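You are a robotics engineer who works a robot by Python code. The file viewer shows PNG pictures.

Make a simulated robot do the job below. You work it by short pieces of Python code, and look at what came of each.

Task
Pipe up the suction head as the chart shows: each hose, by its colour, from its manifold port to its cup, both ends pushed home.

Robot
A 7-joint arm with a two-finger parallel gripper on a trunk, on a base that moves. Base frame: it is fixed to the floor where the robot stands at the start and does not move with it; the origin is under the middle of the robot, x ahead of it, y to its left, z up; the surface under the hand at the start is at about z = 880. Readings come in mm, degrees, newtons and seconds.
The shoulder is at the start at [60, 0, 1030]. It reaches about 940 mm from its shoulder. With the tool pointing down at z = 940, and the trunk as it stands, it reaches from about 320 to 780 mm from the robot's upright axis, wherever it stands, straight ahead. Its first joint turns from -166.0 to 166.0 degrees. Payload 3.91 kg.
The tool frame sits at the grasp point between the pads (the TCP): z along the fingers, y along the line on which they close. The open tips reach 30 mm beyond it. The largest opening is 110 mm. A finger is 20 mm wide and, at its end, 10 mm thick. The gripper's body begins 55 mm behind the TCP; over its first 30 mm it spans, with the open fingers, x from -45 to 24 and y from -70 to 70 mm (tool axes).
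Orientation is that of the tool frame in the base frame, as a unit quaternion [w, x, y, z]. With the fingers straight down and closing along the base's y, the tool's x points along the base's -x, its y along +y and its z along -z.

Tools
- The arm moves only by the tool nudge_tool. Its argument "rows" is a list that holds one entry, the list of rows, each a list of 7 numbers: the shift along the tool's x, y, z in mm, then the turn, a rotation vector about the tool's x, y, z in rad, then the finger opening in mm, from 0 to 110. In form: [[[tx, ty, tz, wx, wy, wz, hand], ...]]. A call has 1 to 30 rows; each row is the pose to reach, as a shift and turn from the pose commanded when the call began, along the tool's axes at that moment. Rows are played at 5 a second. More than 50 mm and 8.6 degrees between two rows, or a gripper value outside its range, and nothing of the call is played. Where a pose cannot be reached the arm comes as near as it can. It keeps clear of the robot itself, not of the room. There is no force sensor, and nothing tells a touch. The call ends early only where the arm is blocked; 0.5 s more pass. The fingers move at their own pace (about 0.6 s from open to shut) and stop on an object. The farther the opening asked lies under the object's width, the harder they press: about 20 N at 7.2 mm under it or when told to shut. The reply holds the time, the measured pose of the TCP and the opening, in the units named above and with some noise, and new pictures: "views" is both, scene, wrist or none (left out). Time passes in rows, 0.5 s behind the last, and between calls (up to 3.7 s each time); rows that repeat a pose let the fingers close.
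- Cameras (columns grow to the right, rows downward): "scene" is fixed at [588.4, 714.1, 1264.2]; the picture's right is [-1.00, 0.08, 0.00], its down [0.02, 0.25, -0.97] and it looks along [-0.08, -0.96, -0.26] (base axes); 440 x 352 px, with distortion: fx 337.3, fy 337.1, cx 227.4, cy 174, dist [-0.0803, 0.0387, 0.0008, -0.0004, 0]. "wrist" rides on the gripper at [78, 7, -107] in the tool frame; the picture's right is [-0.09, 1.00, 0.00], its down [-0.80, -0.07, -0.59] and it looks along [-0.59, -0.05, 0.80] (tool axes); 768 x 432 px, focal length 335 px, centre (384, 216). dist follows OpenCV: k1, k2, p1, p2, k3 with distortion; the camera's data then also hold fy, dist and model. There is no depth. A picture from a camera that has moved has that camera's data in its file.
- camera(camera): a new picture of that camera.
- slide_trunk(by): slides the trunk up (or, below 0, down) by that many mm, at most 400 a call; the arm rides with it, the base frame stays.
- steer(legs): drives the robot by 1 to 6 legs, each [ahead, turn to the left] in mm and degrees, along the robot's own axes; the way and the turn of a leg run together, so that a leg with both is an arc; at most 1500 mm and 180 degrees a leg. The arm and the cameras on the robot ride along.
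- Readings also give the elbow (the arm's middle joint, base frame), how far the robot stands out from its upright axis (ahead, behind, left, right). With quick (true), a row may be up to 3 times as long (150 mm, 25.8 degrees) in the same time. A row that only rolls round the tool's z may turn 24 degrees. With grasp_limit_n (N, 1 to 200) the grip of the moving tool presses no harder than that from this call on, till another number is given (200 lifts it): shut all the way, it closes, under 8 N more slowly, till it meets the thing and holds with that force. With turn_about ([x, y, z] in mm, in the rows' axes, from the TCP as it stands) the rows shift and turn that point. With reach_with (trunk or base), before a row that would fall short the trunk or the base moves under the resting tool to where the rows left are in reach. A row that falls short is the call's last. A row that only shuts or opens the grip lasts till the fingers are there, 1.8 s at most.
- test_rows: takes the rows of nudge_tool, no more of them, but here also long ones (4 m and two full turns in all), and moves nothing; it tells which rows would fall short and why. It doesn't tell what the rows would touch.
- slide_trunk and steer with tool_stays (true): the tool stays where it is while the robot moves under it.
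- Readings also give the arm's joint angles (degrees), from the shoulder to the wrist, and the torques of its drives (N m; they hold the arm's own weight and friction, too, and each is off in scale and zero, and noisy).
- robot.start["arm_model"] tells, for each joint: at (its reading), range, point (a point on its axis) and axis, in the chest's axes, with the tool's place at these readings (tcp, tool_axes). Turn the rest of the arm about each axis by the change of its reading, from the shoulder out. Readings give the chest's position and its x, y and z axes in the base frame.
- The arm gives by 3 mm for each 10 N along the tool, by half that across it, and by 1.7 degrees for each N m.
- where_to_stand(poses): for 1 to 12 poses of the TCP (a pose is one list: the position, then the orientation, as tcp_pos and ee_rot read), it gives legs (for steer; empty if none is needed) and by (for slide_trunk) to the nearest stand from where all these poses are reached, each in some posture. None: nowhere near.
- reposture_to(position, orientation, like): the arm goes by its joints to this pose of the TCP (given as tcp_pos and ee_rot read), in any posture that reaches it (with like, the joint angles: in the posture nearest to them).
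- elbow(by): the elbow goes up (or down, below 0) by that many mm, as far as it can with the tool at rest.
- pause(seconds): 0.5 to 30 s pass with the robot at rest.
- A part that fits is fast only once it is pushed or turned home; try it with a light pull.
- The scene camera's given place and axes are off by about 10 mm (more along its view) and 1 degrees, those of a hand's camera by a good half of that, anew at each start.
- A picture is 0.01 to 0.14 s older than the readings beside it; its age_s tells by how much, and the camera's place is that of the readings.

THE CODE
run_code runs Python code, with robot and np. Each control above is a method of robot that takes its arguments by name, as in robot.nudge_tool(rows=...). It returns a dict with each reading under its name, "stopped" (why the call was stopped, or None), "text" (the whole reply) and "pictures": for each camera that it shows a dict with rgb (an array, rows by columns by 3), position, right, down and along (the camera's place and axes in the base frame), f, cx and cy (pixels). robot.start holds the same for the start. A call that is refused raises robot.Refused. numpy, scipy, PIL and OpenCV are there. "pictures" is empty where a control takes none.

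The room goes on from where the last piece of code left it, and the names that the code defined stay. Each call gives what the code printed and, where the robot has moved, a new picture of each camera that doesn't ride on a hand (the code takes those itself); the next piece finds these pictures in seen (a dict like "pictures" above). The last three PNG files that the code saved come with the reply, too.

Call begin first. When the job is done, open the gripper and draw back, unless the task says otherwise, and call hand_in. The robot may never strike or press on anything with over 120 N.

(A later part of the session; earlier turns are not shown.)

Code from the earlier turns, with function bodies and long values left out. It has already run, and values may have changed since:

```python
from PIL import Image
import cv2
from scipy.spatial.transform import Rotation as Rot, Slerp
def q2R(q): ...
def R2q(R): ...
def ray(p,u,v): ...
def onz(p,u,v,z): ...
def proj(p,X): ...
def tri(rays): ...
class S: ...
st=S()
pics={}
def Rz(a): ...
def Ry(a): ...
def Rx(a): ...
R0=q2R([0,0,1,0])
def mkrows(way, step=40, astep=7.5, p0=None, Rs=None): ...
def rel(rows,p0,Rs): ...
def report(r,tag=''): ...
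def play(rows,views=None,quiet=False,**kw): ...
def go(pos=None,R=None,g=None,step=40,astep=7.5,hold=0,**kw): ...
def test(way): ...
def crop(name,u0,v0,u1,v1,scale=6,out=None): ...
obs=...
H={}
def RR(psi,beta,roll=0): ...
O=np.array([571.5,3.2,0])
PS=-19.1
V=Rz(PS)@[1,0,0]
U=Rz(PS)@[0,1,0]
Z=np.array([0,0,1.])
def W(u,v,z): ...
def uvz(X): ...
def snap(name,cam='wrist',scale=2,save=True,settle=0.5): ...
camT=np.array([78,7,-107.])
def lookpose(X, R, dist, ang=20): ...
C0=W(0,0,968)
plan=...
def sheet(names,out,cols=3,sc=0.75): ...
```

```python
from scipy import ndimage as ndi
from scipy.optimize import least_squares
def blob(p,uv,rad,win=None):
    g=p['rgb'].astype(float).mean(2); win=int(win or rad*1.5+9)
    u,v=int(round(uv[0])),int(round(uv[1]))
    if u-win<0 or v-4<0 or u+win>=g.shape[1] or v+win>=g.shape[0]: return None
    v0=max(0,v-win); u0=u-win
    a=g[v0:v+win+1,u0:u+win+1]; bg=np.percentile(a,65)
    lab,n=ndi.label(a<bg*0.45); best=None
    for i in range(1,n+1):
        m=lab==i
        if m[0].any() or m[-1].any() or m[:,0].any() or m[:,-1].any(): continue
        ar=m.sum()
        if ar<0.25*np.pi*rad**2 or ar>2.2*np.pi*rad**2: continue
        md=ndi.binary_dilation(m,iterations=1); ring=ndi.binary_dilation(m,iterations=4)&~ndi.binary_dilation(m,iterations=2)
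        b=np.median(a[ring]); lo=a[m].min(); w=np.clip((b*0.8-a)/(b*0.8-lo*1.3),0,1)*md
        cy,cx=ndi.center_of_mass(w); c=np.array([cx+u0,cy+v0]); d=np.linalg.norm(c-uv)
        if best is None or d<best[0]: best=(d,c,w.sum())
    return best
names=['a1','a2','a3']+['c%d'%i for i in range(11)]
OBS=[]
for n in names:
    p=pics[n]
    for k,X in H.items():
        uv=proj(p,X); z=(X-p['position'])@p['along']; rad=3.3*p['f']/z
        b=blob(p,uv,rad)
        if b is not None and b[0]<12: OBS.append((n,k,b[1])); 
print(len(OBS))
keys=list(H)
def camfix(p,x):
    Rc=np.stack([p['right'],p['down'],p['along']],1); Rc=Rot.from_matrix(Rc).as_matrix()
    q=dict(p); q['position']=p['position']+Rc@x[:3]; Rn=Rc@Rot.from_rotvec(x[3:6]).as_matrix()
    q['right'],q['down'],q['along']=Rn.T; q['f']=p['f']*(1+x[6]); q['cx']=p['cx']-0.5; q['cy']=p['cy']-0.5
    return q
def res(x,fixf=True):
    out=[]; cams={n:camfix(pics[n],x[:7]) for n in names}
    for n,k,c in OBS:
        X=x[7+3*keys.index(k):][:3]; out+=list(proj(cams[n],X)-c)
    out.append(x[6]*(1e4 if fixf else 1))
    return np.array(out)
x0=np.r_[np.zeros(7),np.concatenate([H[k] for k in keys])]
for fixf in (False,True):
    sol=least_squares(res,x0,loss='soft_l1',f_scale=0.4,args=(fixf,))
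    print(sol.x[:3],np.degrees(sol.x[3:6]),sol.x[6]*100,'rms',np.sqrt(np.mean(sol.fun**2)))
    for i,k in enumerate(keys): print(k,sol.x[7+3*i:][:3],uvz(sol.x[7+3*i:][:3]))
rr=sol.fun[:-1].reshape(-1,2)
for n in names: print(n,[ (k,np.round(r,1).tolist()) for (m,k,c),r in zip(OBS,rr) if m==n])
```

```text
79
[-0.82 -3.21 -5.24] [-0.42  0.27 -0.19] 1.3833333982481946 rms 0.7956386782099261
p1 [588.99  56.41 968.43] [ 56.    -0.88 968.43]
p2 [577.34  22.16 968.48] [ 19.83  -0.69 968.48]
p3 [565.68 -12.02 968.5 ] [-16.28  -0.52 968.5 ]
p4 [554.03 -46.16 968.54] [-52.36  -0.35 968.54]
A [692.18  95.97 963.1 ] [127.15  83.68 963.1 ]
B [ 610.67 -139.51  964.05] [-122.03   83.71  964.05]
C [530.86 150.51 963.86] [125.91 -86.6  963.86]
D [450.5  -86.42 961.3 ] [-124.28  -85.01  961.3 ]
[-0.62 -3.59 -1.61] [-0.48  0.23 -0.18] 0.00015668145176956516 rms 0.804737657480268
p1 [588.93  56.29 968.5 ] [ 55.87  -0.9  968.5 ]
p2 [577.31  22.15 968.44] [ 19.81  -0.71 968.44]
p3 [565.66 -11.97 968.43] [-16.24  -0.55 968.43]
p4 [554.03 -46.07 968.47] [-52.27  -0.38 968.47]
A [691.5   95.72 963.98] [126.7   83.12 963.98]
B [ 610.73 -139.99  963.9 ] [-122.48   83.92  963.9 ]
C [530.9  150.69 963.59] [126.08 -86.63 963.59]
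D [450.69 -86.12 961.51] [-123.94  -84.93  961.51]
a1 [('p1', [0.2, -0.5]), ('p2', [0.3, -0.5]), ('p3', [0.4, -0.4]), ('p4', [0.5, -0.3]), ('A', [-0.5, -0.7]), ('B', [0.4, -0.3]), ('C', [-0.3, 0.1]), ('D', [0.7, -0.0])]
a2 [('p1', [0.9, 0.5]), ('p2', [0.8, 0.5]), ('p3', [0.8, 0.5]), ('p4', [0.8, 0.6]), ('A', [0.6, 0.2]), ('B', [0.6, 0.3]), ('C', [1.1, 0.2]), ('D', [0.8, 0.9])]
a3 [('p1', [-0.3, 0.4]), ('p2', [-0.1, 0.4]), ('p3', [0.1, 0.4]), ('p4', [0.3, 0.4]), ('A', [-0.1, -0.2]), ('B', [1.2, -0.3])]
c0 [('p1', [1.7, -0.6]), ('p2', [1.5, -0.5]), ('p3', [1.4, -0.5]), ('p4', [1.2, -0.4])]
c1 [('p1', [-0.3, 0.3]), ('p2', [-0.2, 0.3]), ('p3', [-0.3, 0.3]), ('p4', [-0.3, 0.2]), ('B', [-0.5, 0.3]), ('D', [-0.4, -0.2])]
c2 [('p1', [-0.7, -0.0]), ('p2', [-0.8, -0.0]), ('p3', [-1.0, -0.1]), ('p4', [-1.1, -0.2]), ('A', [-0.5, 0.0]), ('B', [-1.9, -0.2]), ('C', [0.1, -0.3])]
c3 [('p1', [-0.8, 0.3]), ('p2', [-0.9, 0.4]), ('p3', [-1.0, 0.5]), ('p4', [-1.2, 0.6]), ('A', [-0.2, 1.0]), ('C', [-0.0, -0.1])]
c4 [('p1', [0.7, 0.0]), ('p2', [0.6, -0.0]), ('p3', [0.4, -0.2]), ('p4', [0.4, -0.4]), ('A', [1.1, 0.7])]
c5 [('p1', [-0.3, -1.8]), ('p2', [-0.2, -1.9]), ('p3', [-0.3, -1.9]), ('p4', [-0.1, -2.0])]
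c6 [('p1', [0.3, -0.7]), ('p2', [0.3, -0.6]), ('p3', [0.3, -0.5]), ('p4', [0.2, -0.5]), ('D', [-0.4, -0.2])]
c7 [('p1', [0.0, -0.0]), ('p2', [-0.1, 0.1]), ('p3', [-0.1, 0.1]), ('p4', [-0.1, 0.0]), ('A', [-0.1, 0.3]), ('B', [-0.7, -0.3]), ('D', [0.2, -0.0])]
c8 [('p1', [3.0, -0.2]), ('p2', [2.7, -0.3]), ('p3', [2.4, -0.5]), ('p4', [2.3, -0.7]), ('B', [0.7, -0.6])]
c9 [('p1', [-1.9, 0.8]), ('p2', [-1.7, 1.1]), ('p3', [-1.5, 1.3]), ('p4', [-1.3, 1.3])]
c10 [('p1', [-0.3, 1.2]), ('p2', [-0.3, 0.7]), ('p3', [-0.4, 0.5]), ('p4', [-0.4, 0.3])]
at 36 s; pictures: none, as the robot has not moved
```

```python
def hmodel(h):
    Rh=Rz(h[3]); o=np.array([h[0],h[1],h[2]])
    L={'p1':(0,54,0),'p2':(0,18,0),'p3':(0,-18,0),'p4':(0,-54,0),'A':(85,125,h[4]),'B':(85,-125,h[4]),'C':(-85,125,h[4]),'D':(-85,-125,h[4])}
    return {k:o+Rh@np.array(v,float) for k,v in L.items()}
def res2(x):
    out=[]; HH=hmodel(x[7:12]); cams={}
    for i,n in enumerate(names):
        q=camfix(pics[n],x[:7]); e=x[12+6*i:][:6]; Re=Rot.from_rotvec(np.radians(e[3:])).as_matrix(); c=pics[n]['position']
        q['position']=q['position']+e[:3]
        for a in ('right','down','along'): q[a]=Re@q[a]
        cams[n]=q; out+=list(e[:3]/0.8*0.15)+list(e[3:]/0.15*0.15)
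    for n,k,c in OBS: out+=list(proj(cams[n],HH[k])-c)
    return np.array(out)
x0=np.r_[sol.x[:7],571.5,5,968.5,-19,-5,np.zeros(6*len(names))]
sol2=least_squares(res2,x0,loss='soft_l1',f_scale=0.3); x=sol2.x
print(x[:3],np.degrees(x[3:6]),x[6]*100,x[7:12],np.sqrt(np.mean(sol2.fun[6*len(names):]**2)))
for i,n in enumerate(names): print(n,x[12+6*i:][:6])
CX=x[:7].copy(); H=hmodel(x[7:12]); O=np.array([x[7],x[8],0]); PS=x[10]; V=Rz(PS)@[1,0,0]; U=Rz(PS)@[0,1,0]
def cam(n): return camfix(pics[n],CX) if 'dist' not in pics[n] else pics[n]
def T(*a):
    X,e=tri([ray(cam(n),u,v) for n,u,v in a]); print(uvz(X),np.array(e)); return X
print('chart corner'); T(('c3',120,275),('c4',45,324),('c5',164,221))
print('red+'); T(('a1',352,64.5),('w0',638,128),('c4',563,96),('c8',235,117))
print('red-'); T(('a1',49,102.5),('w0',357,60))
print('gr+'); T(('a1',328.5,260),('a2',316,204),('c4',249,32),('c0',313,208))
print('gr-'); T(('a1',117,272),('a2',74,220),('w0',270,231))
print('bl+'); T(('a1',458,276),('a2',463,224),('a3',642.5,208),('c0',492,234))
print('bl-'); T(('a1',249,290),('a3',378.5,230))
print('ye+'); T(('a2',346.5,251),('a3',505,238.5),('c4',161,76),('c0',352,265))
print('ye-'); T(('a2',127.5,263),('a3',262,252),('w0',285,273))
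crop('c3',80,0,180,70,8,'k1.png'); crop('c4',520,50,610,140,8,'k2.png')
```

```text
[ 1.15 -2.31 -1.18] [-0.15 -0.07 -0.21] 0.06834133797994411 [571.38   5.41 968.22 -18.99  -6.  ] 0.03758541033212182
a1 [ 1.06  0.51 -0.88 -0.02 -0.02  0.01]
a2 [ 0.51  0.18  0.22  0.08 -0.09  0.04]
a3 [ 0.4   0.64 -0.05  0.05  0.   -0.02]
c0 [-0.21  0.63  0.19  0.08  0.02  0.01]
c1 [-0.06 -0.19 -0.02  0.03 -0.03 -0.06]
c2 [-0.08 -0.8   0.42  0.03 -0.02 -0.05]
c3 [ 0.63  0.05  0.14  0.01 -0.13  0.1 ]
c4 [-0.27  0.    0.57  0.1  -0.05  0.06]
c5 [-0.06 -0.46 -0.45 -0.11  0.02 -0.  ]
c6 [-0.25  0.15 -0.23  0.01  0.06 -0.03]
c7 [-0.68 -0.08  0.17  0.06 -0.02  0.  ]
c8 [ 0.82 -0.46 -0.72  0.03 -0.11 -0.  ]
c9 [-1.21 -0.04  0.44  0.02  0.16  0.04]
c10 [-0.6  -0.14  0.07 -0.    0.07 -0.02]
chart corner
[138.29 291.1  972.72] [0.32 0.88 1.19]
red+
[ -19.34 -156.97  887.71] [1.47 1.24 1.41 2.  ]
red-
[-376.81 -149.72  890.79] [0.56 0.56]
gr+
[-102.54  130.39  889.38] [0.18 0.29 0.14 0.12]
gr-
[-458.91  123.95  891.33] [1.42 1.37 0.84]
bl+
[105.04 185.78 889.55] [0.69 1.03 0.3  1.02]
bl-
[-253.88  189.34  890.34] [0.77 0.77]
ye+
[-72.43 223.55 888.56] [2.15 0.59 1.84 1.68]
ye-
[-430.39  214.06  891.2 ] [0.58 1.37 1.95]
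at 36 s; pictures: k1.png, k2.png
```

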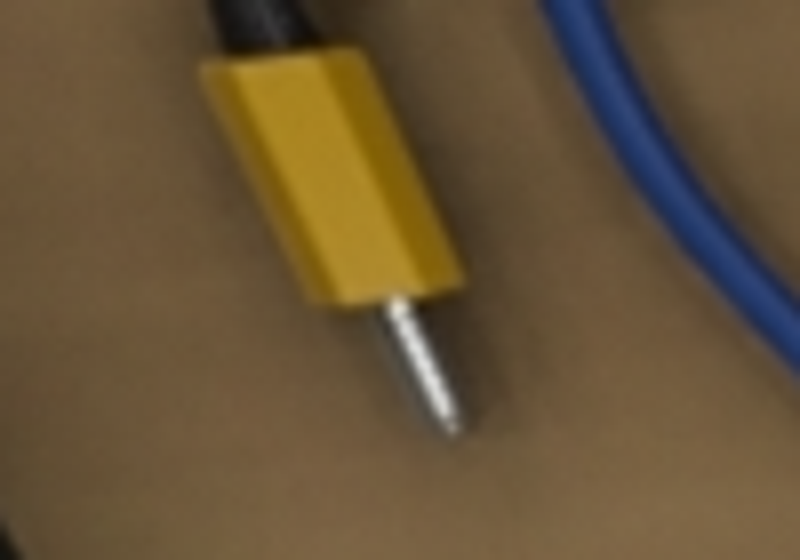

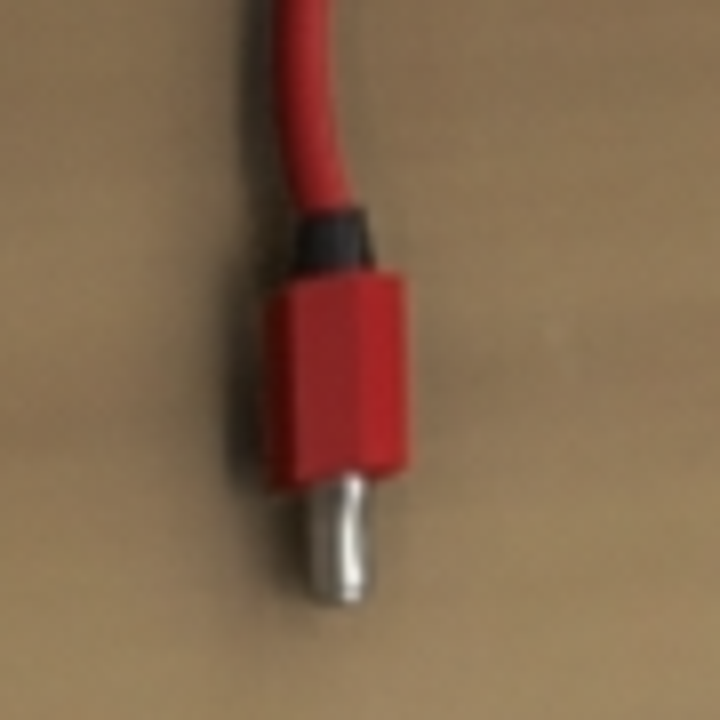

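```python
def RS(side,beta):  # side: direction (deg from +u toward +v) on which the camera lies
    d=np.cos(np.radians(side))*U+np.sin(np.radians(side))*V
    return RR(np.degrees(np.arctan2(-d[1],-d[0])),beta)
def at_tip(P,R,tz=30,tx=0): return np.array(P)-R@np.array([tx,0,tz])
Rp=RS(0,-45)
Pb=W(105,186,889)
way=[(W(40,100,1100),RS(0,0),40),(at_tip(Pb+[0,0,130],Rp),Rp,40),(at_tip(Pb+[0,0,60],Rp),Rp,40),(at_tip(Pb,Rp),Rp,40)]
test(way)
go(*way[0]); go(*way[1],hold=2); snap('b0'); snap('s',cam='scene',scale=3)
```

```text
every row is in reach
 t 37.5 tcp [680.4, 12.0, 1100.7] err [1.45 1.3  0.7 ] aerr [ 0.09  0.07 -0.23] g 40.1 stop None J [-25.6, 48.2, -56.4, 56.7, 38.4, 91.3, 90.6]
 t 39.2 tcp [775.5, 24.7, 1042.2] err [0.98 0.57 1.99] aerr [-0.17  0.02  0.3 ] g 40.1 stop None J [-4.1, 56.7, -34.8, 49.6, 73.8, 85.4, 80.8]
at 40 s; pictures: scene, b0.png, s.png
```

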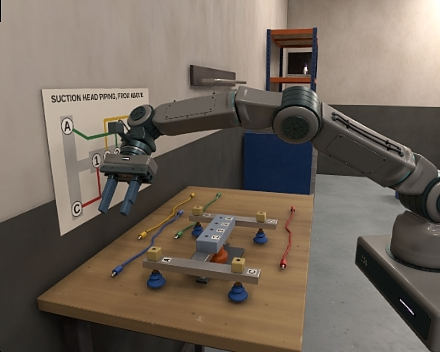

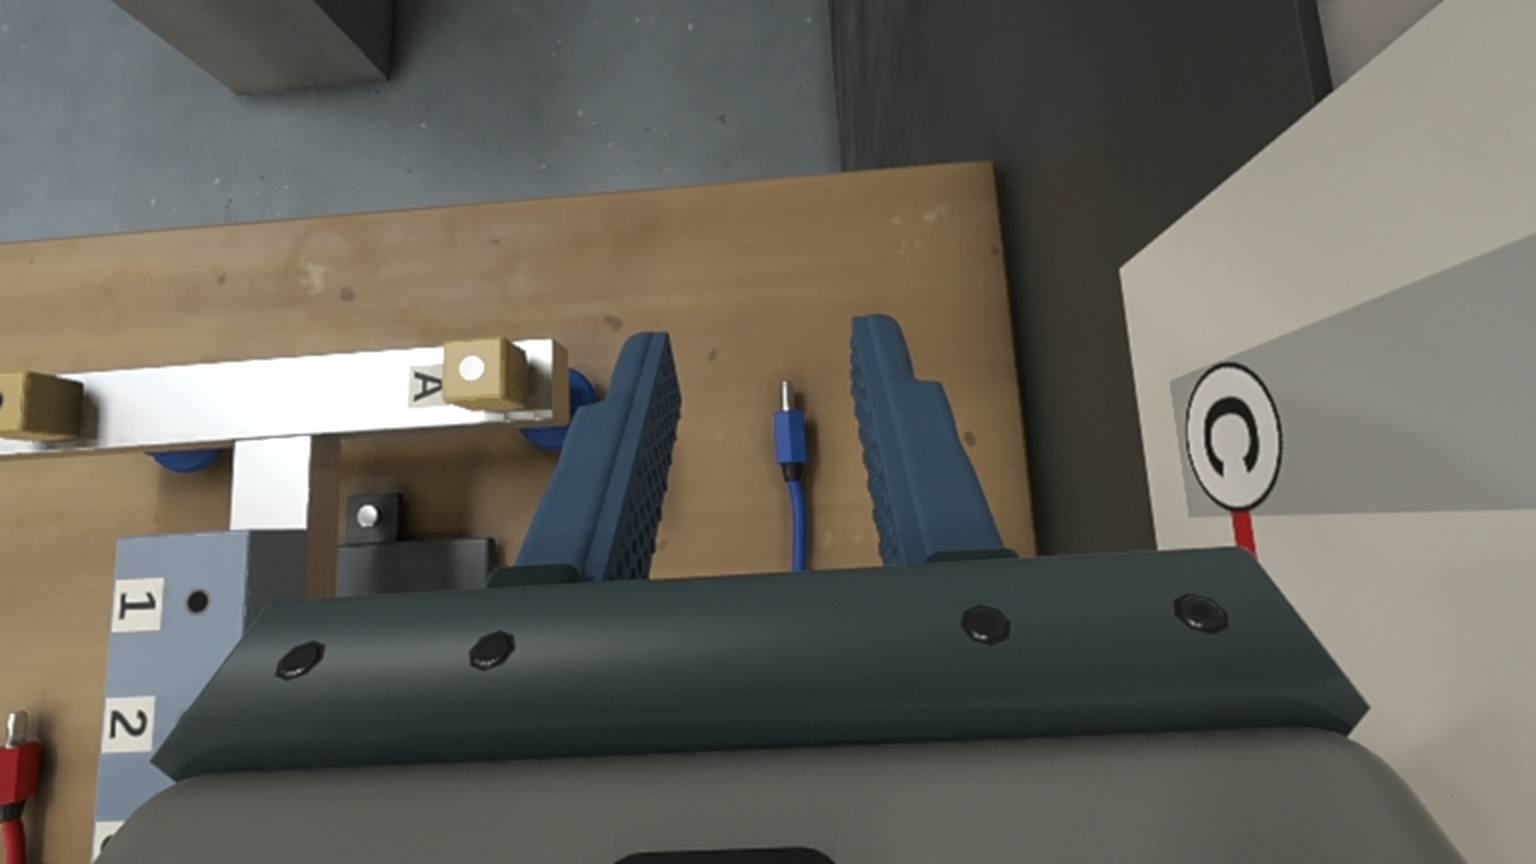

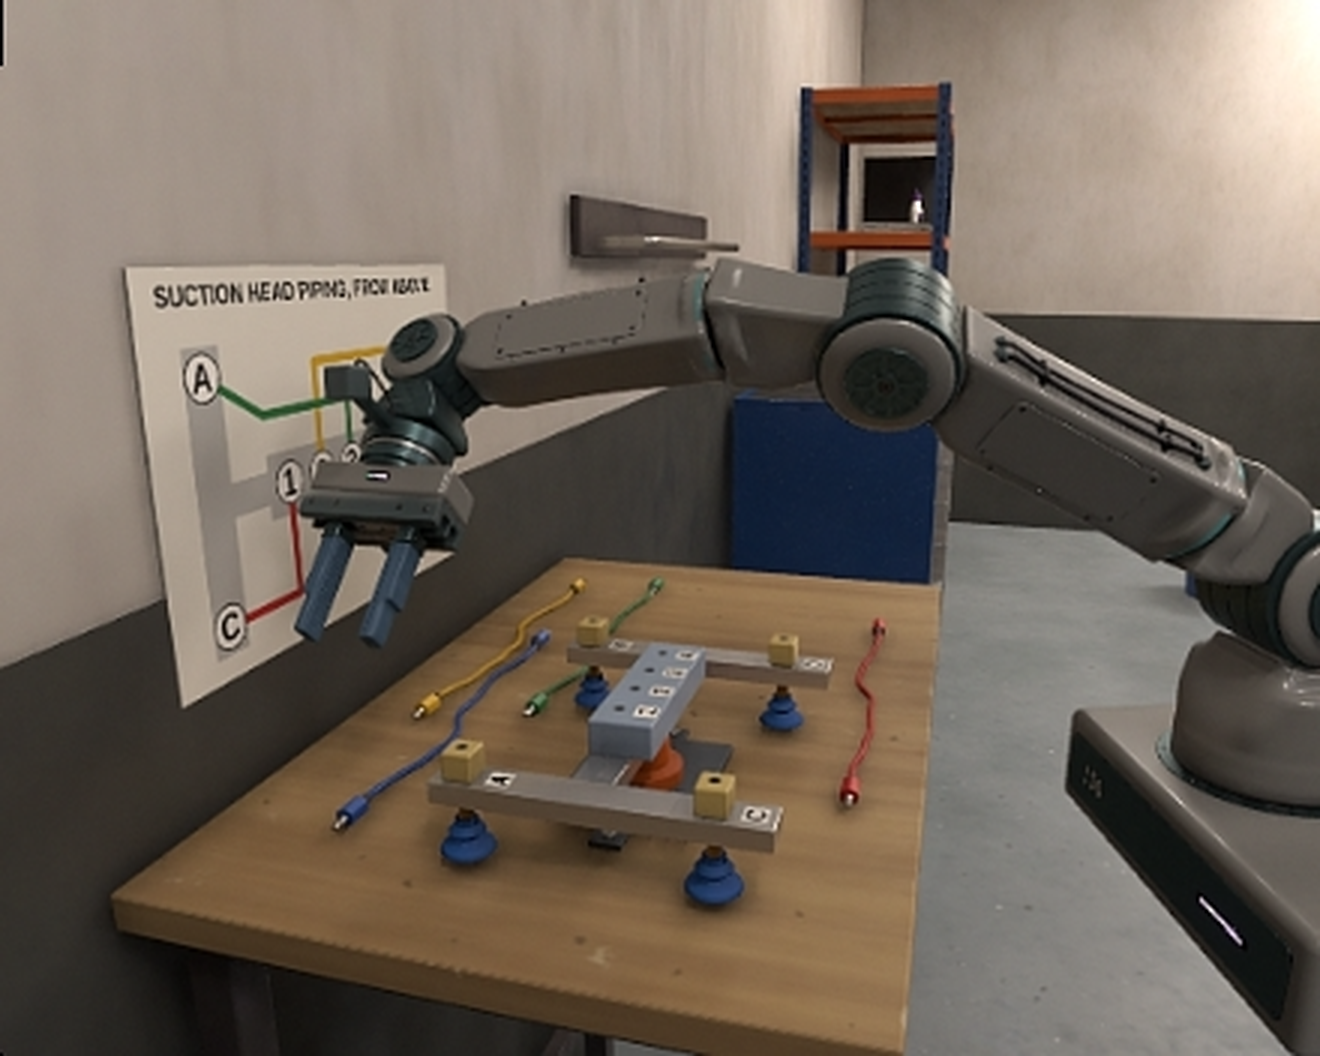

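```python
r=robot.slide_trunk(by=100,tool_stays=True); print(r['text']); report(r)
Pb=onz(cam('b0'),395,218,889); print(uvz(Pb))
go(at_tip(Pb+[0,0,45],Rp),Rp,hold=2); snap('b1')
R2=RS(0,-10); go(at_tip(Pb+[0,0,50],R2),R2,hold=2); snap('b2')
R3=RS(-50,-10); go(at_tip(Pb+[0,0,60],R3),R3,hold=2); snap('b3')
```

```text
time_s: 41.9
tcp_pos: [773.5, 24.1, 1040.3]
ee_rot: [-0.22, 0.752, 0.539, 0.309]
gripper_width: 40.1
joint angles: [-5.1, 62.1, -33.4, 56.5, 76.9, 79.0, 71.1]
joint torques: [-0.44, -27.35, -2.52, -5.02, 0.89, 0.39, 0.02]
elbow: [411.4, 9.0, 1282.1]
trunk travel left (down, up): [-575.0, 35.0]
robot x, y, heading: [2.1, -4.7, -0.1]
stands out: [820.0, 250.0, 258.0, 258.0]
chest position: [0.4, 0.3, 1131.2]
chest axes: [[1.0, 0.0, -0.0002], [0.0, 1.0, -0.0001], [0.0002, 0.0001, 1.0]]
 t 41.9 tcp [773.5, 24.1, 1040.3] err [-1.02 -0.03  0.09] aerr [-0.43  0.01  0.2 ] g 40.1 stop None J [-5.1, 62.1, -33.4, 56.5, 76.9, 79.0, 71.1]
[105.07 187.73 889.  ]
 t 42.9 tcp [775.6, 22.0, 953.5] err [-0.58 -1.64 -1.71] aerr [-0.26 -0.05  0.27] g 40.1 stop None J [-3.4, 68.9, -29.7, 56.6, 78.6, 74.0, 65.3]
 t 44.8 tcp [779.7, 39.9, 969.7] err [-1.68  1.13  1.16] aerr [ 0.11 -0.07 -0.06] g 40.1 stop None J [-15.6, 72.9, -48.3, 42.4, 57.2, 77.1, 91.4]
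 t 46.8 tcp [781.1, 40.6, 976.1] err [-4.66  1.37 -2.44] aerr [ -0.11  -0.2  -14.21] g 40.1 stop None J [-2.7, 84.1, -44.1, 6.2, 53.2, 94.4, 72.1]
at 47 s; pictures: scene, b1.png, b2.png, b3.png
```

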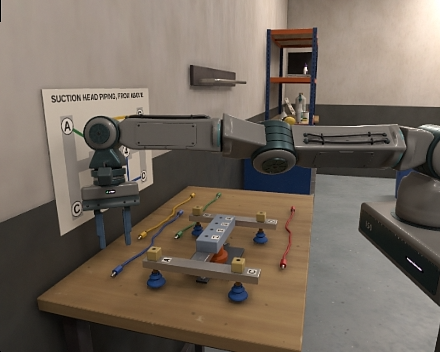

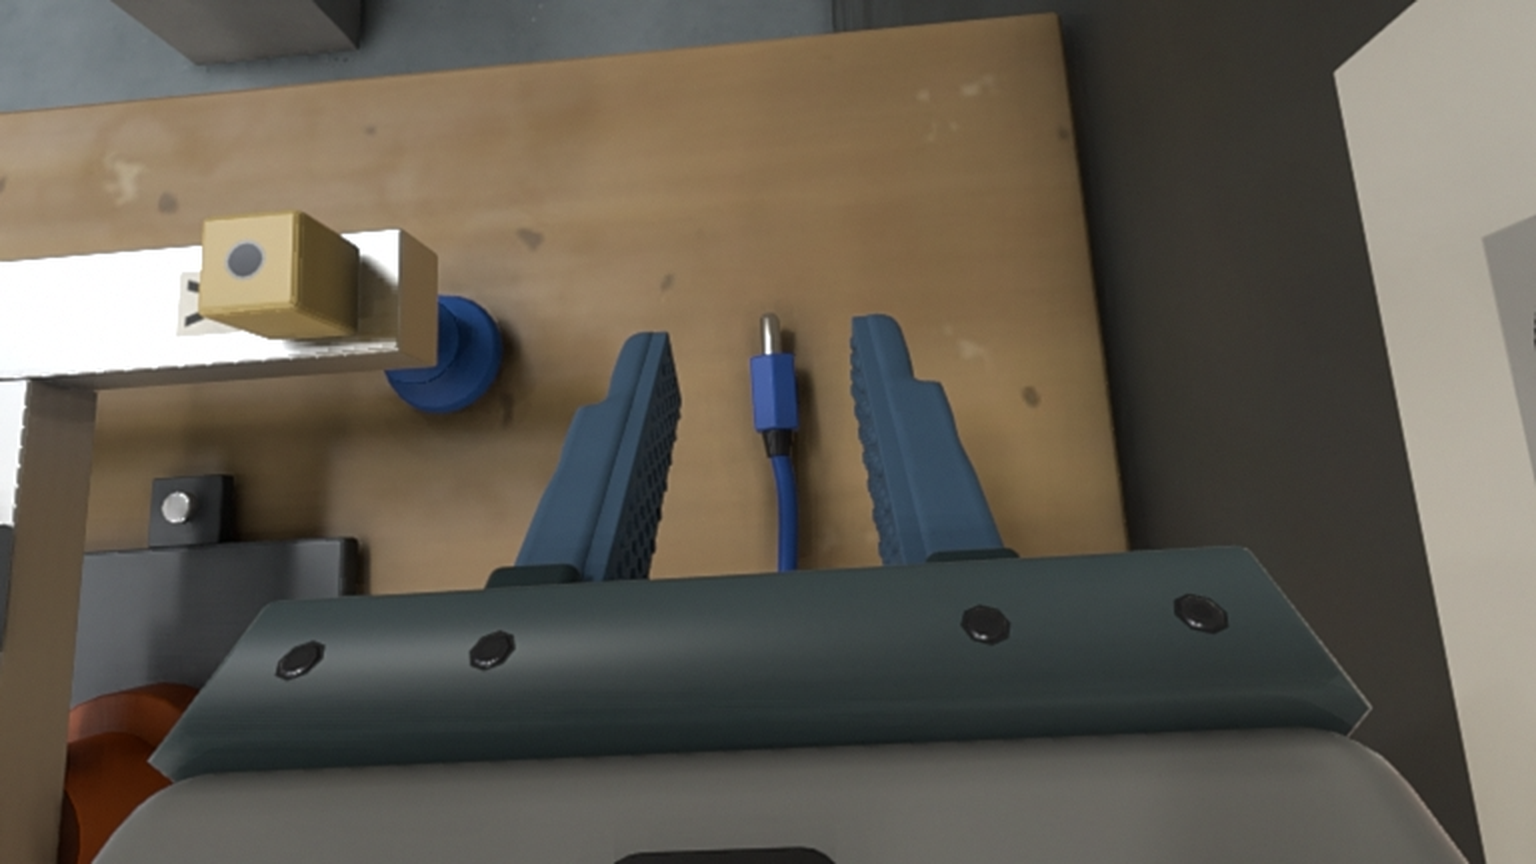

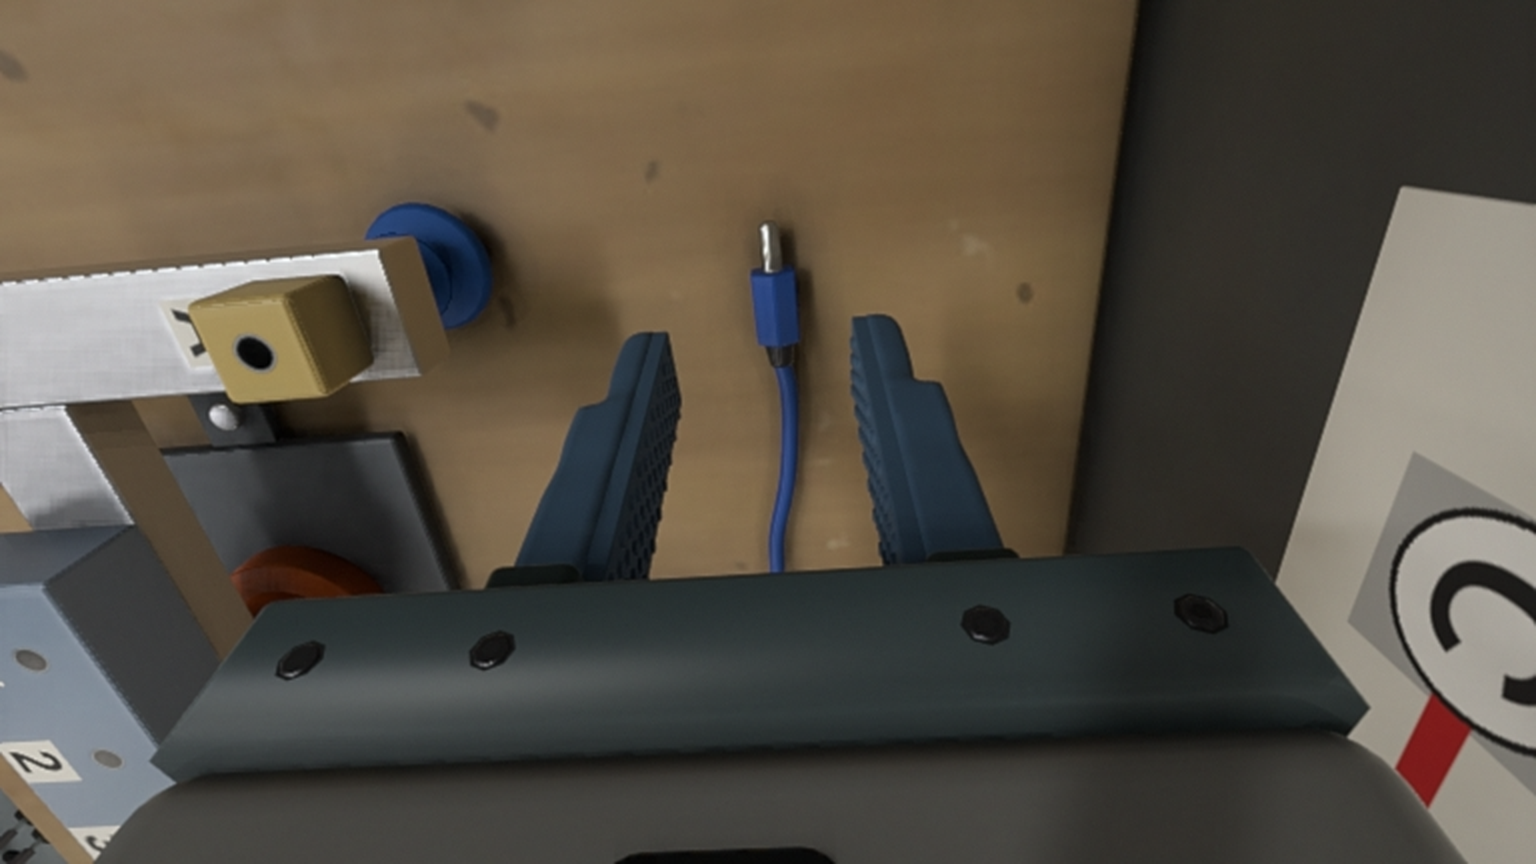

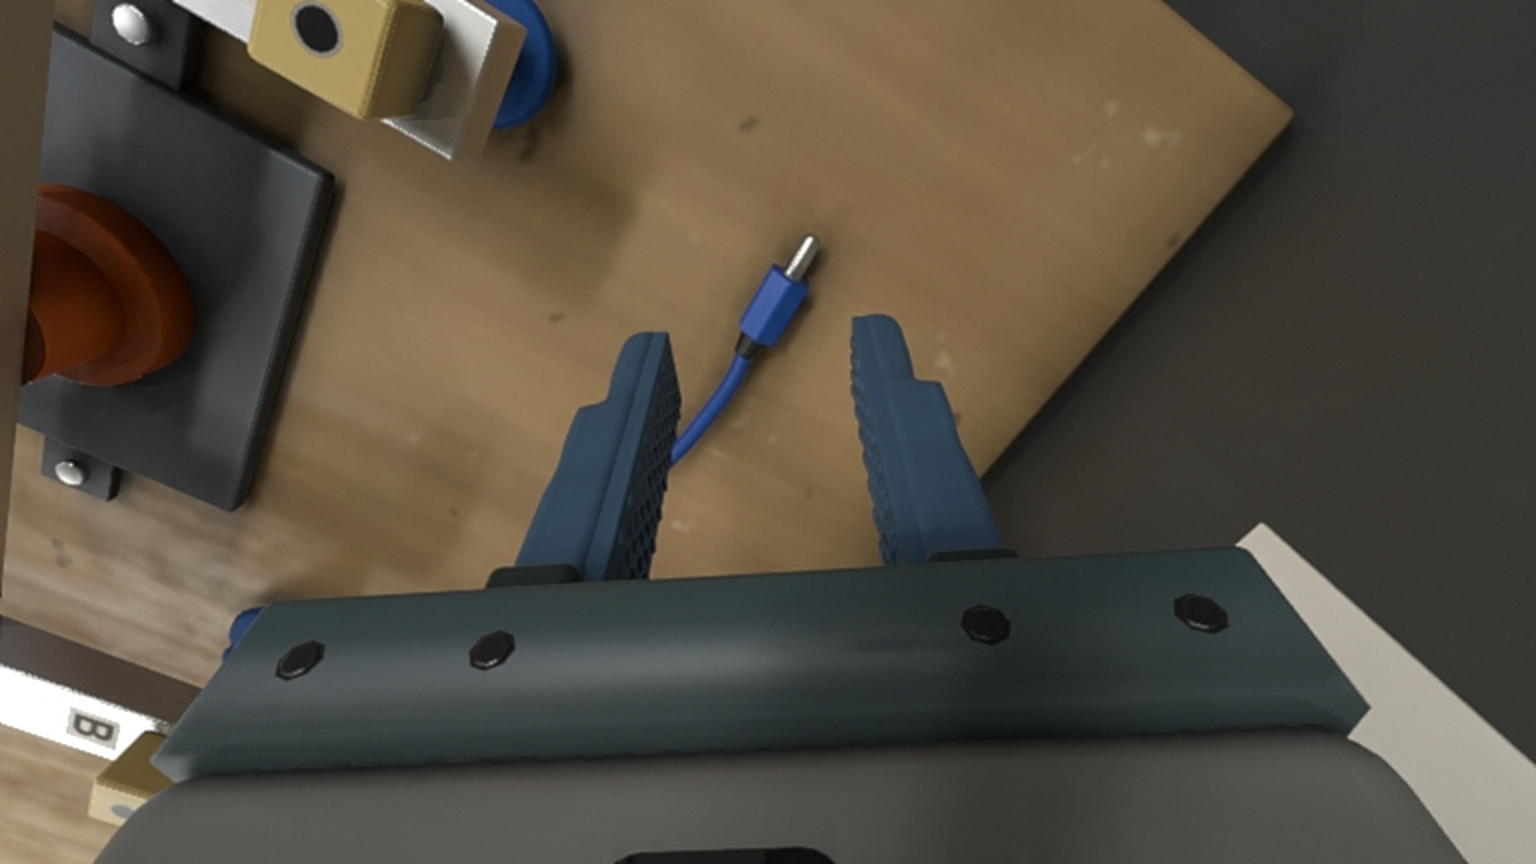

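```python
def sync():
    r=robot.pause(seconds=0.5); st.last=r; st.pos=np.array(r['tcp_pos']); st.R=q2R(r['ee_rot']); return r
def play(rows,views=None,quiet=False,tol=7,**kw):
    r=None
    while rows:
        ch,rows=rows[:30],rows[30:]
        a=dict(rows=[rel(ch,st.pos,st.R)],**kw)
        if views and not rows: a['views']=views
        r=robot.nudge_tool(**a)
        st.pos,st.R,st.g=ch[-1]; st.last=r
        first=r['text'].split('time_s')[0].strip(); last=r['text'].split('chest axes')[-1].split('\n',1)[1:]
        if first or last: print('TEXT:',first,last)
        e=np.linalg.norm(np.array(r['tcp_pos'])-st.pos); ea=np.degrees(Rot.from_matrix(q2R(r['ee_rot'])@st.R.T).magnitude())
        if r['stopped'] or 'short' in r['text'] or e>tol+8 or ea>4:
            print('PROBLEM',r['text']); report(r); sync(); raise RuntimeError('stopped')
    if not quiet: report(r)
    return r
sync()
go(at_tip(Pb+[0,0,60],R2),R2,hold=1)
go(at_tip(Pb+[0,0,30],Rp),Rp,hold=2); snap('b4')
crop('b1',355,145,425,245,9,'k1.png'); crop('b2',355,100,425,200,9,'k2.png')
```

```text
t 49.0 tcp [782.3, 38.1, 977.2] err [ 0.92 -0.67 -1.34] aerr [ 0.3   0.08 -0.2 ] g 40.1 stop None J [-13.3, 72.0, -44.2, 39.1, 52.9, 78.3, 93.8]
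 t 50.7 tcp [776.2, 21.4, 940.4] err [ 0.02 -2.24  0.19] aerr [ 0.09  0.31 -0.09] g 40.1 stop None J [-1.8, 69.7, -26.7, 55.3, 76.5, 72.7, 65.9]
at 51 s; pictures: scene, b4.png, k1.png, k2.png
```

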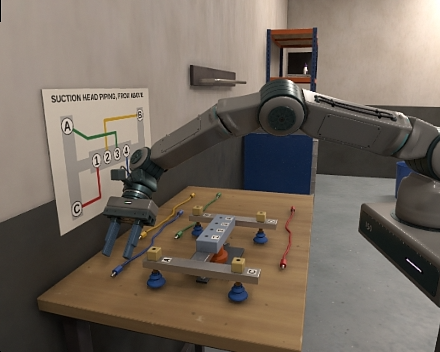

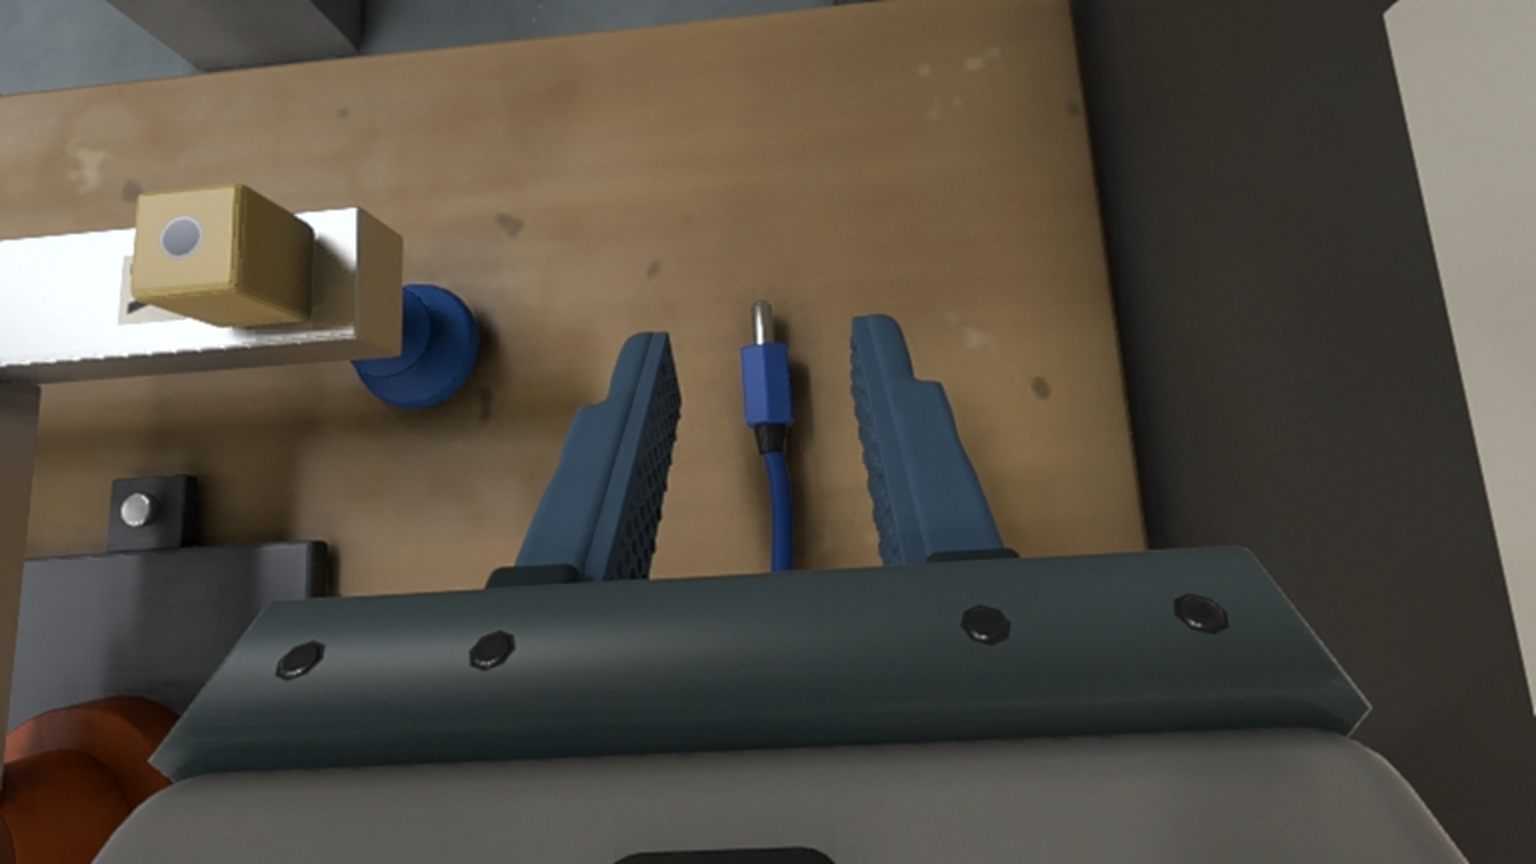

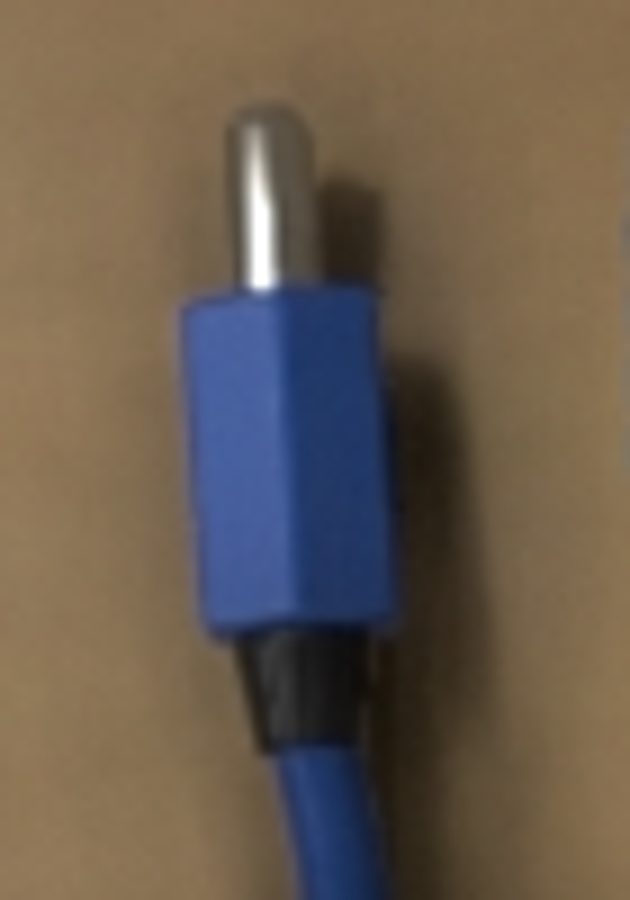

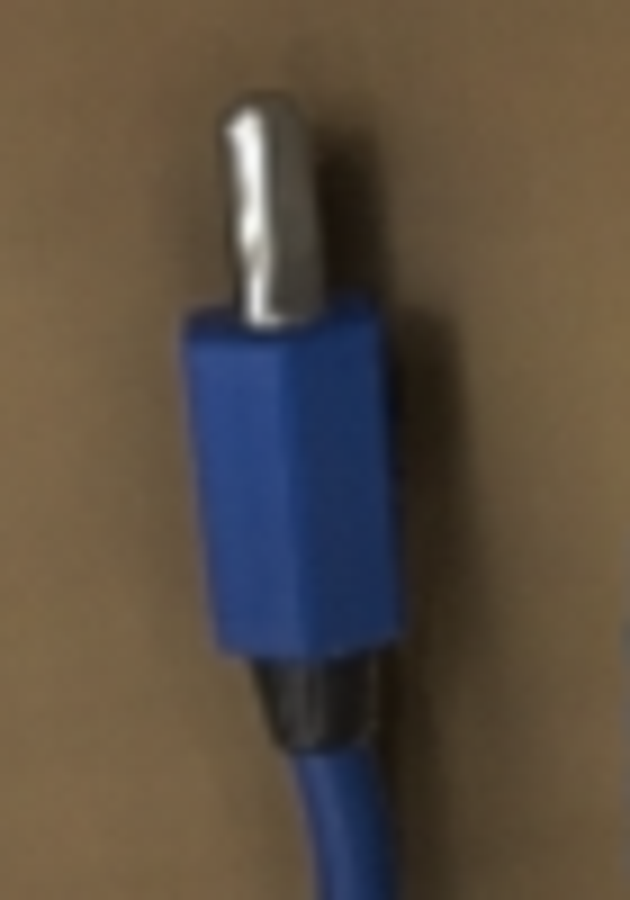

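```python
from scipy.spatial import ConvexHull
from PIL import ImageDraw
def colscore(rgb,col):
    a=rgb.astype(float)+3; s=a.sum(2); r,g,b=a[...,0]/s,a[...,1]/s,a[...,2]/s
    if col=='blue': return (b-g)-0.10
    if col=='red': return (r-g)-0.26
    if col=='green': return (g-np.maximum(r,b))-0.05
    if col=='yellow': return np.minimum((g-b)-0.21,(r-b)-0.3)
PL=dict(L=22.,r=7.5,pin=15.,pr=3.,boot=8.)
def frame(a):
    a=np.array(a,float); a/=np.linalg.norm(a); ref=Z if abs(a[2])<0.9 else U
    e1=ref-a*(ref@a); e1/=np.linalg.norm(e1); return a,e1,np.cross(a,e1)
def hexpts(c,a,roll,L,r):
    a,e1,e2=frame(a); t=roll+np.arange(6)*np.pi/3; ring=r*(np.outer(np.cos(t),e1)+np.outer(np.sin(t),e2))
    return np.vstack([c+a*L/2+ring,c-a*L/2+ring])
def projN(p,X):
    if 'dist' in p: return np.array([proj(p,x) for x in X])
    d=np.array(X)-p['position']; z=d@p['along']; return np.stack([p['cx']+p['f']*(d@p['right'])/z,p['cy']+p['f']*(d@p['down'])/z],1)
def contour(n,col,uv,rad):
    p=pics[n]; u0,v0=max(0,int(uv[0]-rad)),max(0,int(uv[1]-rad)); sub=p['rgb'][v0:int(uv[1]+rad),u0:int(uv[0]+rad)]
    k=4; sc=colscore(cv2.resize(sub,None,fx=k,fy=k,interpolation=cv2.INTER_CUBIC),col); sc=ndi.gaussian_filter(sc,1.5)
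    m=sc>0; z=rad/30
    m=ndi.binary_fill_holes(m)
    dt=ndi.distance_transform_edt(m); rr=rad*k*0.13
    core=dt>rr; lab,nn=ndi.label(core)
    if nn==0: return None
    cc=(np.array(uv)-[u0,v0]+.5)*k
    i=1+np.argmin([np.hypot(*(np.array(ndi.center_of_mass(lab==j+1))[::-1]-cc)) for j in range(nn)])
    m&=ndi.distance_transform_edt(lab!=i)<rr*1.6
    cs,_=cv2.findContours(m.astype(np.uint8),cv2.RETR_EXTERNAL,cv2.CHAIN_APPROX_NONE); c=max(cs,key=len)[:,0,:].astype(float)
    return (c[::3]+.5)/k-.5+[u0,v0]
def hulld(P,pts):
    eq=ConvexHull(P).equations; return (pts@eq[:,:2].T+eq[:,2]).max(1)
def fitplug(ns,col,c0,a0,free_dims=False,zfix=None,flat=False,cams=None,out='fit.png',cw=0.0):
    cams=cams or {n:cam(n) for n in ns}; C={}
    for n in ns:
        z=(c0-cams[n]['position'])@cams[n]['along']; C[n]=contour(n,col,proj(cams[n],c0),22*cams[n]['f']/z)
    a0,e1,e2=frame(a0)
    def un(x): 
        a=a0+x[3]*e1+x[4]*e2; return x[:3],a/np.linalg.norm(a),x[5],(x[6] if free_dims else PL['L']),(x[7] if free_dims else PL['r'])
    def rs(x):
        c,a,ro,L,r=un(x); P=hexpts(c,a,ro,L,r); o=[hulld(projN(cams[n],P),C[n]) for n in ns]
        o.append([(c[2]-zfix)*20 if zfix else 0,a[2]*2000 if flat else 0]); o.append(cw*(c-c0))
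        return np.concatenate(o)
    best=min((least_squares(rs,np.r_[c0,0,0,ro,PL['L'],PL['r']],loss='soft_l1',f_scale=0.3) for ro in (0,0.35,0.7)),key=lambda s:s.cost)
    c,a,ro,L,r=un(best.x)
    print('c',uvz(c),'a(uvz)',np.round([a@U,a@V,a[2]],3).tolist(),'az %.1f el %.1f'%(np.degrees(np.arctan2(a@V,a@U)),np.degrees(np.arcsin(a[2]))),'roll %.0f L %.2f r %.2f mad %.2f'%(np.degrees(ro)%60,L,r,np.median(abs(best.fun))))
    overlay(ns,c,a,ro,cams,C,out,L,r)
    return c,a,ro
def overlay(ns,c,a,ro=0,cams=None,C=None,out='fit.png',L=None,r=None,extra=(),k=6,w=50):
    L=L or PL['L']; r=r or PL['r']; cams=cams or {n:cam(n) for n in ns}; tiles=[]
    for n in ns:
        p=cams[n]; uv=proj(p,c); u0,v0=int(uv[0]-w),int(uv[1]-w)
        im=Image.fromarray(pics[n]['rgb']).crop((u0,v0,u0+2*w,v0+2*w)).resize((2*w*k,2*w*k),Image.BICUBIC); d=ImageDraw.Draw(im)
        f=lambda q:tuple((np.array(q)-[u0,v0]+.5)*k)
        P=projN(p,hexpts(c,a,ro,L,r)); h=ConvexHull(P).vertices; d.line([f(P[i]) for i in list(h)+[h[0]]],fill=(255,255,255))
        if C is not None:
            for q in C[n]: d.point(f(q),fill=(255,0,255))
        for X in [c+a*(L/2+PL['pin']),c-a*(L/2+PL['boot']),*extra]:
            x,y=f(proj(p,X)); d.line([(x-8,y),(x+8,y)],fill=(0,255,0)); d.line([(x,y-8),(x,y+8)],fill=(0,255,0))
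        tiles.append(im)
    nc=min(3,len(tiles)); S_=Image.new('RGB',(2*w*k*nc,2*w*k*((len(tiles)+2)//3)))
    for i,t in enumerate(tiles): S_.paste(t,(2*w*k*(i%3),2*w*k*(i//3)))
    S_.save(out)
c,a,ro=fitplug(['b0','b1','b2','b3','b4'],'blue',Pb,U,free_dims=True)
# table height from knots
T(('b1',515.5,198),('b2',512,146),('b4',520,193),('b0',485,219))
T(('b1',333.5,141),('b2',326,85.5),('b3',374,62.5),('b4',327,134),('b0',356,177.5))
print('corner',uvz(onz(cam('b1'),529,7,881)),uvz(onz(cam('b3'),647,57,881)),uvz(onz(cam('b1'),0,56,881)))
T(('b1',529,7),('b3',647,57),('b0',496.5,80.5))
T(('b1',200,115),('b2',190,125),('b4',178,104))
```

```text
c [104.64 187.63 890.68] a(uvz) [1.0, -0.012, -0.025] az -0.7 el -1.4 roll 59 L 20.52 r 7.30 mad 0.52
[100.64 265.36 879.13] [0.94 0.14 0.39 0.58]
[145.21 154.75 880.88] [1.   0.67 0.75 0.9  0.22]
corner [226.19 286.28 881.  ] [227.5  287.92 881.  ] [227.31 -84.75 881.  ]
[227.99 288.11 879.55] [1.1  0.59 0.58]
[139.47 103.22 940.71] [0.6  0.04 0.6 ]
at 51 s; pictures: fit.png
```

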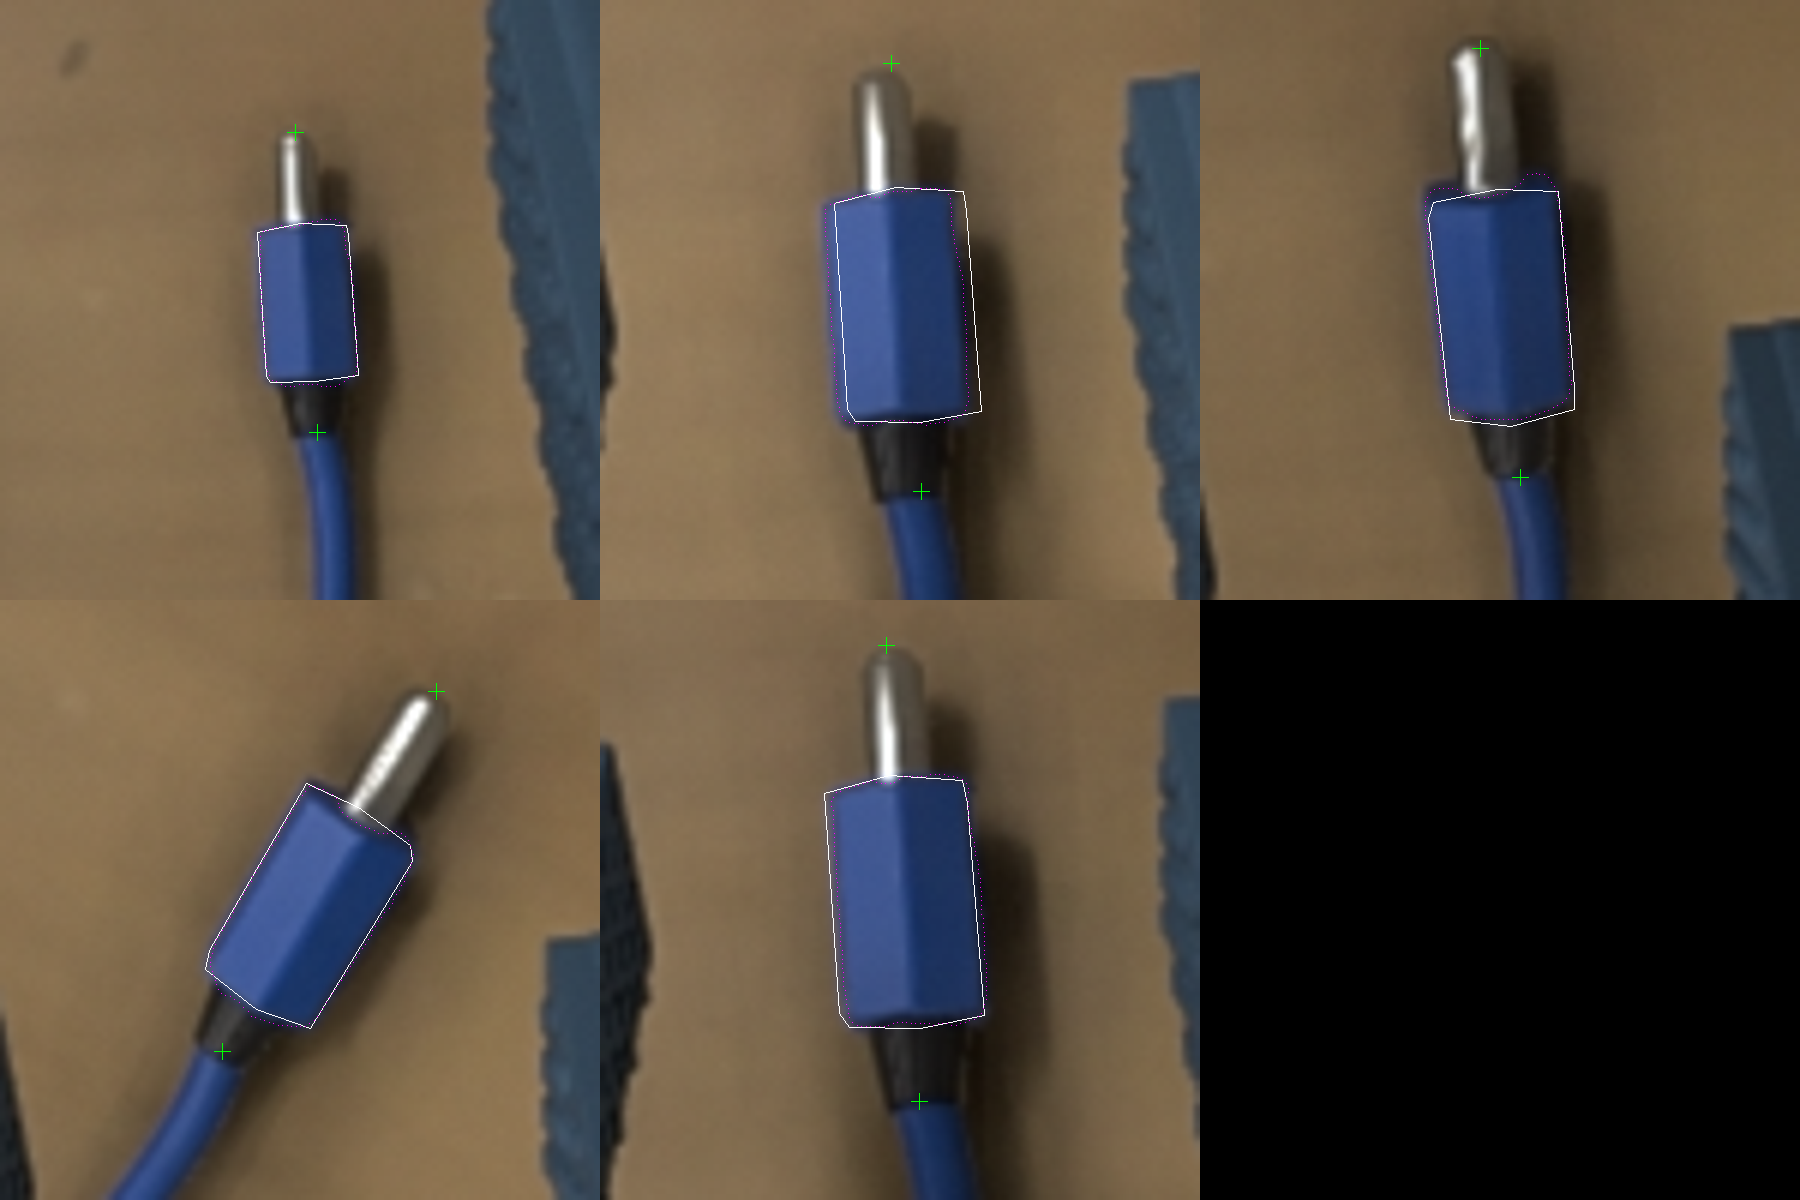

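```python
# nominal camera in tool frame, averaged
acc=[];Rs_=[]
for n in pics:
    p=pics[n]
    if 'dist' in p or 'J' not in p: continue
    acc.append(p['R'].T@(p['position']-p['tcp'])); Rs_.append(p['R'].T@np.stack([p['right'],p['down'],p['along']],1))
cT=np.mean(acc,0); cR=Rot.from_matrix(np.array(Rs_)).mean().as_matrix(); print(cT,np.std(acc,0),cR)
def toolcam():
    return camfix(dict(position=cT,right=cR[:,0],down=cR[:,1],along=cR[:,2],f=334.7,cx=384.,cy=216.),CX)
TC=toolcam(); print(TC)
def toolpose(n):
    p=pics[n]; Rc=Rot.from_matrix(np.stack([p['right'],p['down'],p['along']],1)).as_matrix(); R=Rc@cR.T; return p['position']-R@cT,R
def mark(n,pts,box,k=8,out='m.png',c=None):
    c=c or TC; u0,v0,u1,v1=box
    im=Image.fromarray(pics[n]['rgb']).crop(box).resize(((u1-u0)*k,(v1-v0)*k),Image.BICUBIC); d=ImageDraw.Draw(im)
    for X in pts:
        x,y=(proj(c,X)-[u0,v0]+.5)*k; d.line([(x-8,y),(x+8,y)],fill=(0,255,0)); d.line([(x,y-8),(x,y+8)],fill=(0,255,0))
    im.save(out)
mark('b4',[(x,y,z) for x in (-10,10) for y in (-20.05,20.05) for z in (30,20,10,0,-10,-20)]+[(10,30,30),(10,-30,30)],(280,140,490,300),7,'m1.png')
mark('c0',[(x,y,z) for x in (-10,10) for y in (-54.9,54.9) for z in (30,20,10,0,-10,-20)],(200,130,570,290),4,'m2.png')
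```

```text
[  77.56    7.16 -107.05] [1.21 1.18 0.85] [[-0.09 -0.8  -0.59]
 [ 1.   -0.07 -0.05]
 [ 0.   -0.59  0.8 ]]
{'position': array([  80.01,    8.53, -106.62]), 'right': array([-0.09,  1.  ,  0.  ]), 'down': array([-0.8 , -0.07, -0.6 ]), 'along': array([-0.59, -0.05,  0.8 ]), 'f': np.float64(334.9287384582189), 'cx': 383.5, 'cy': 215.5}
at 51 s; pictures: m1.png, m2.png
```

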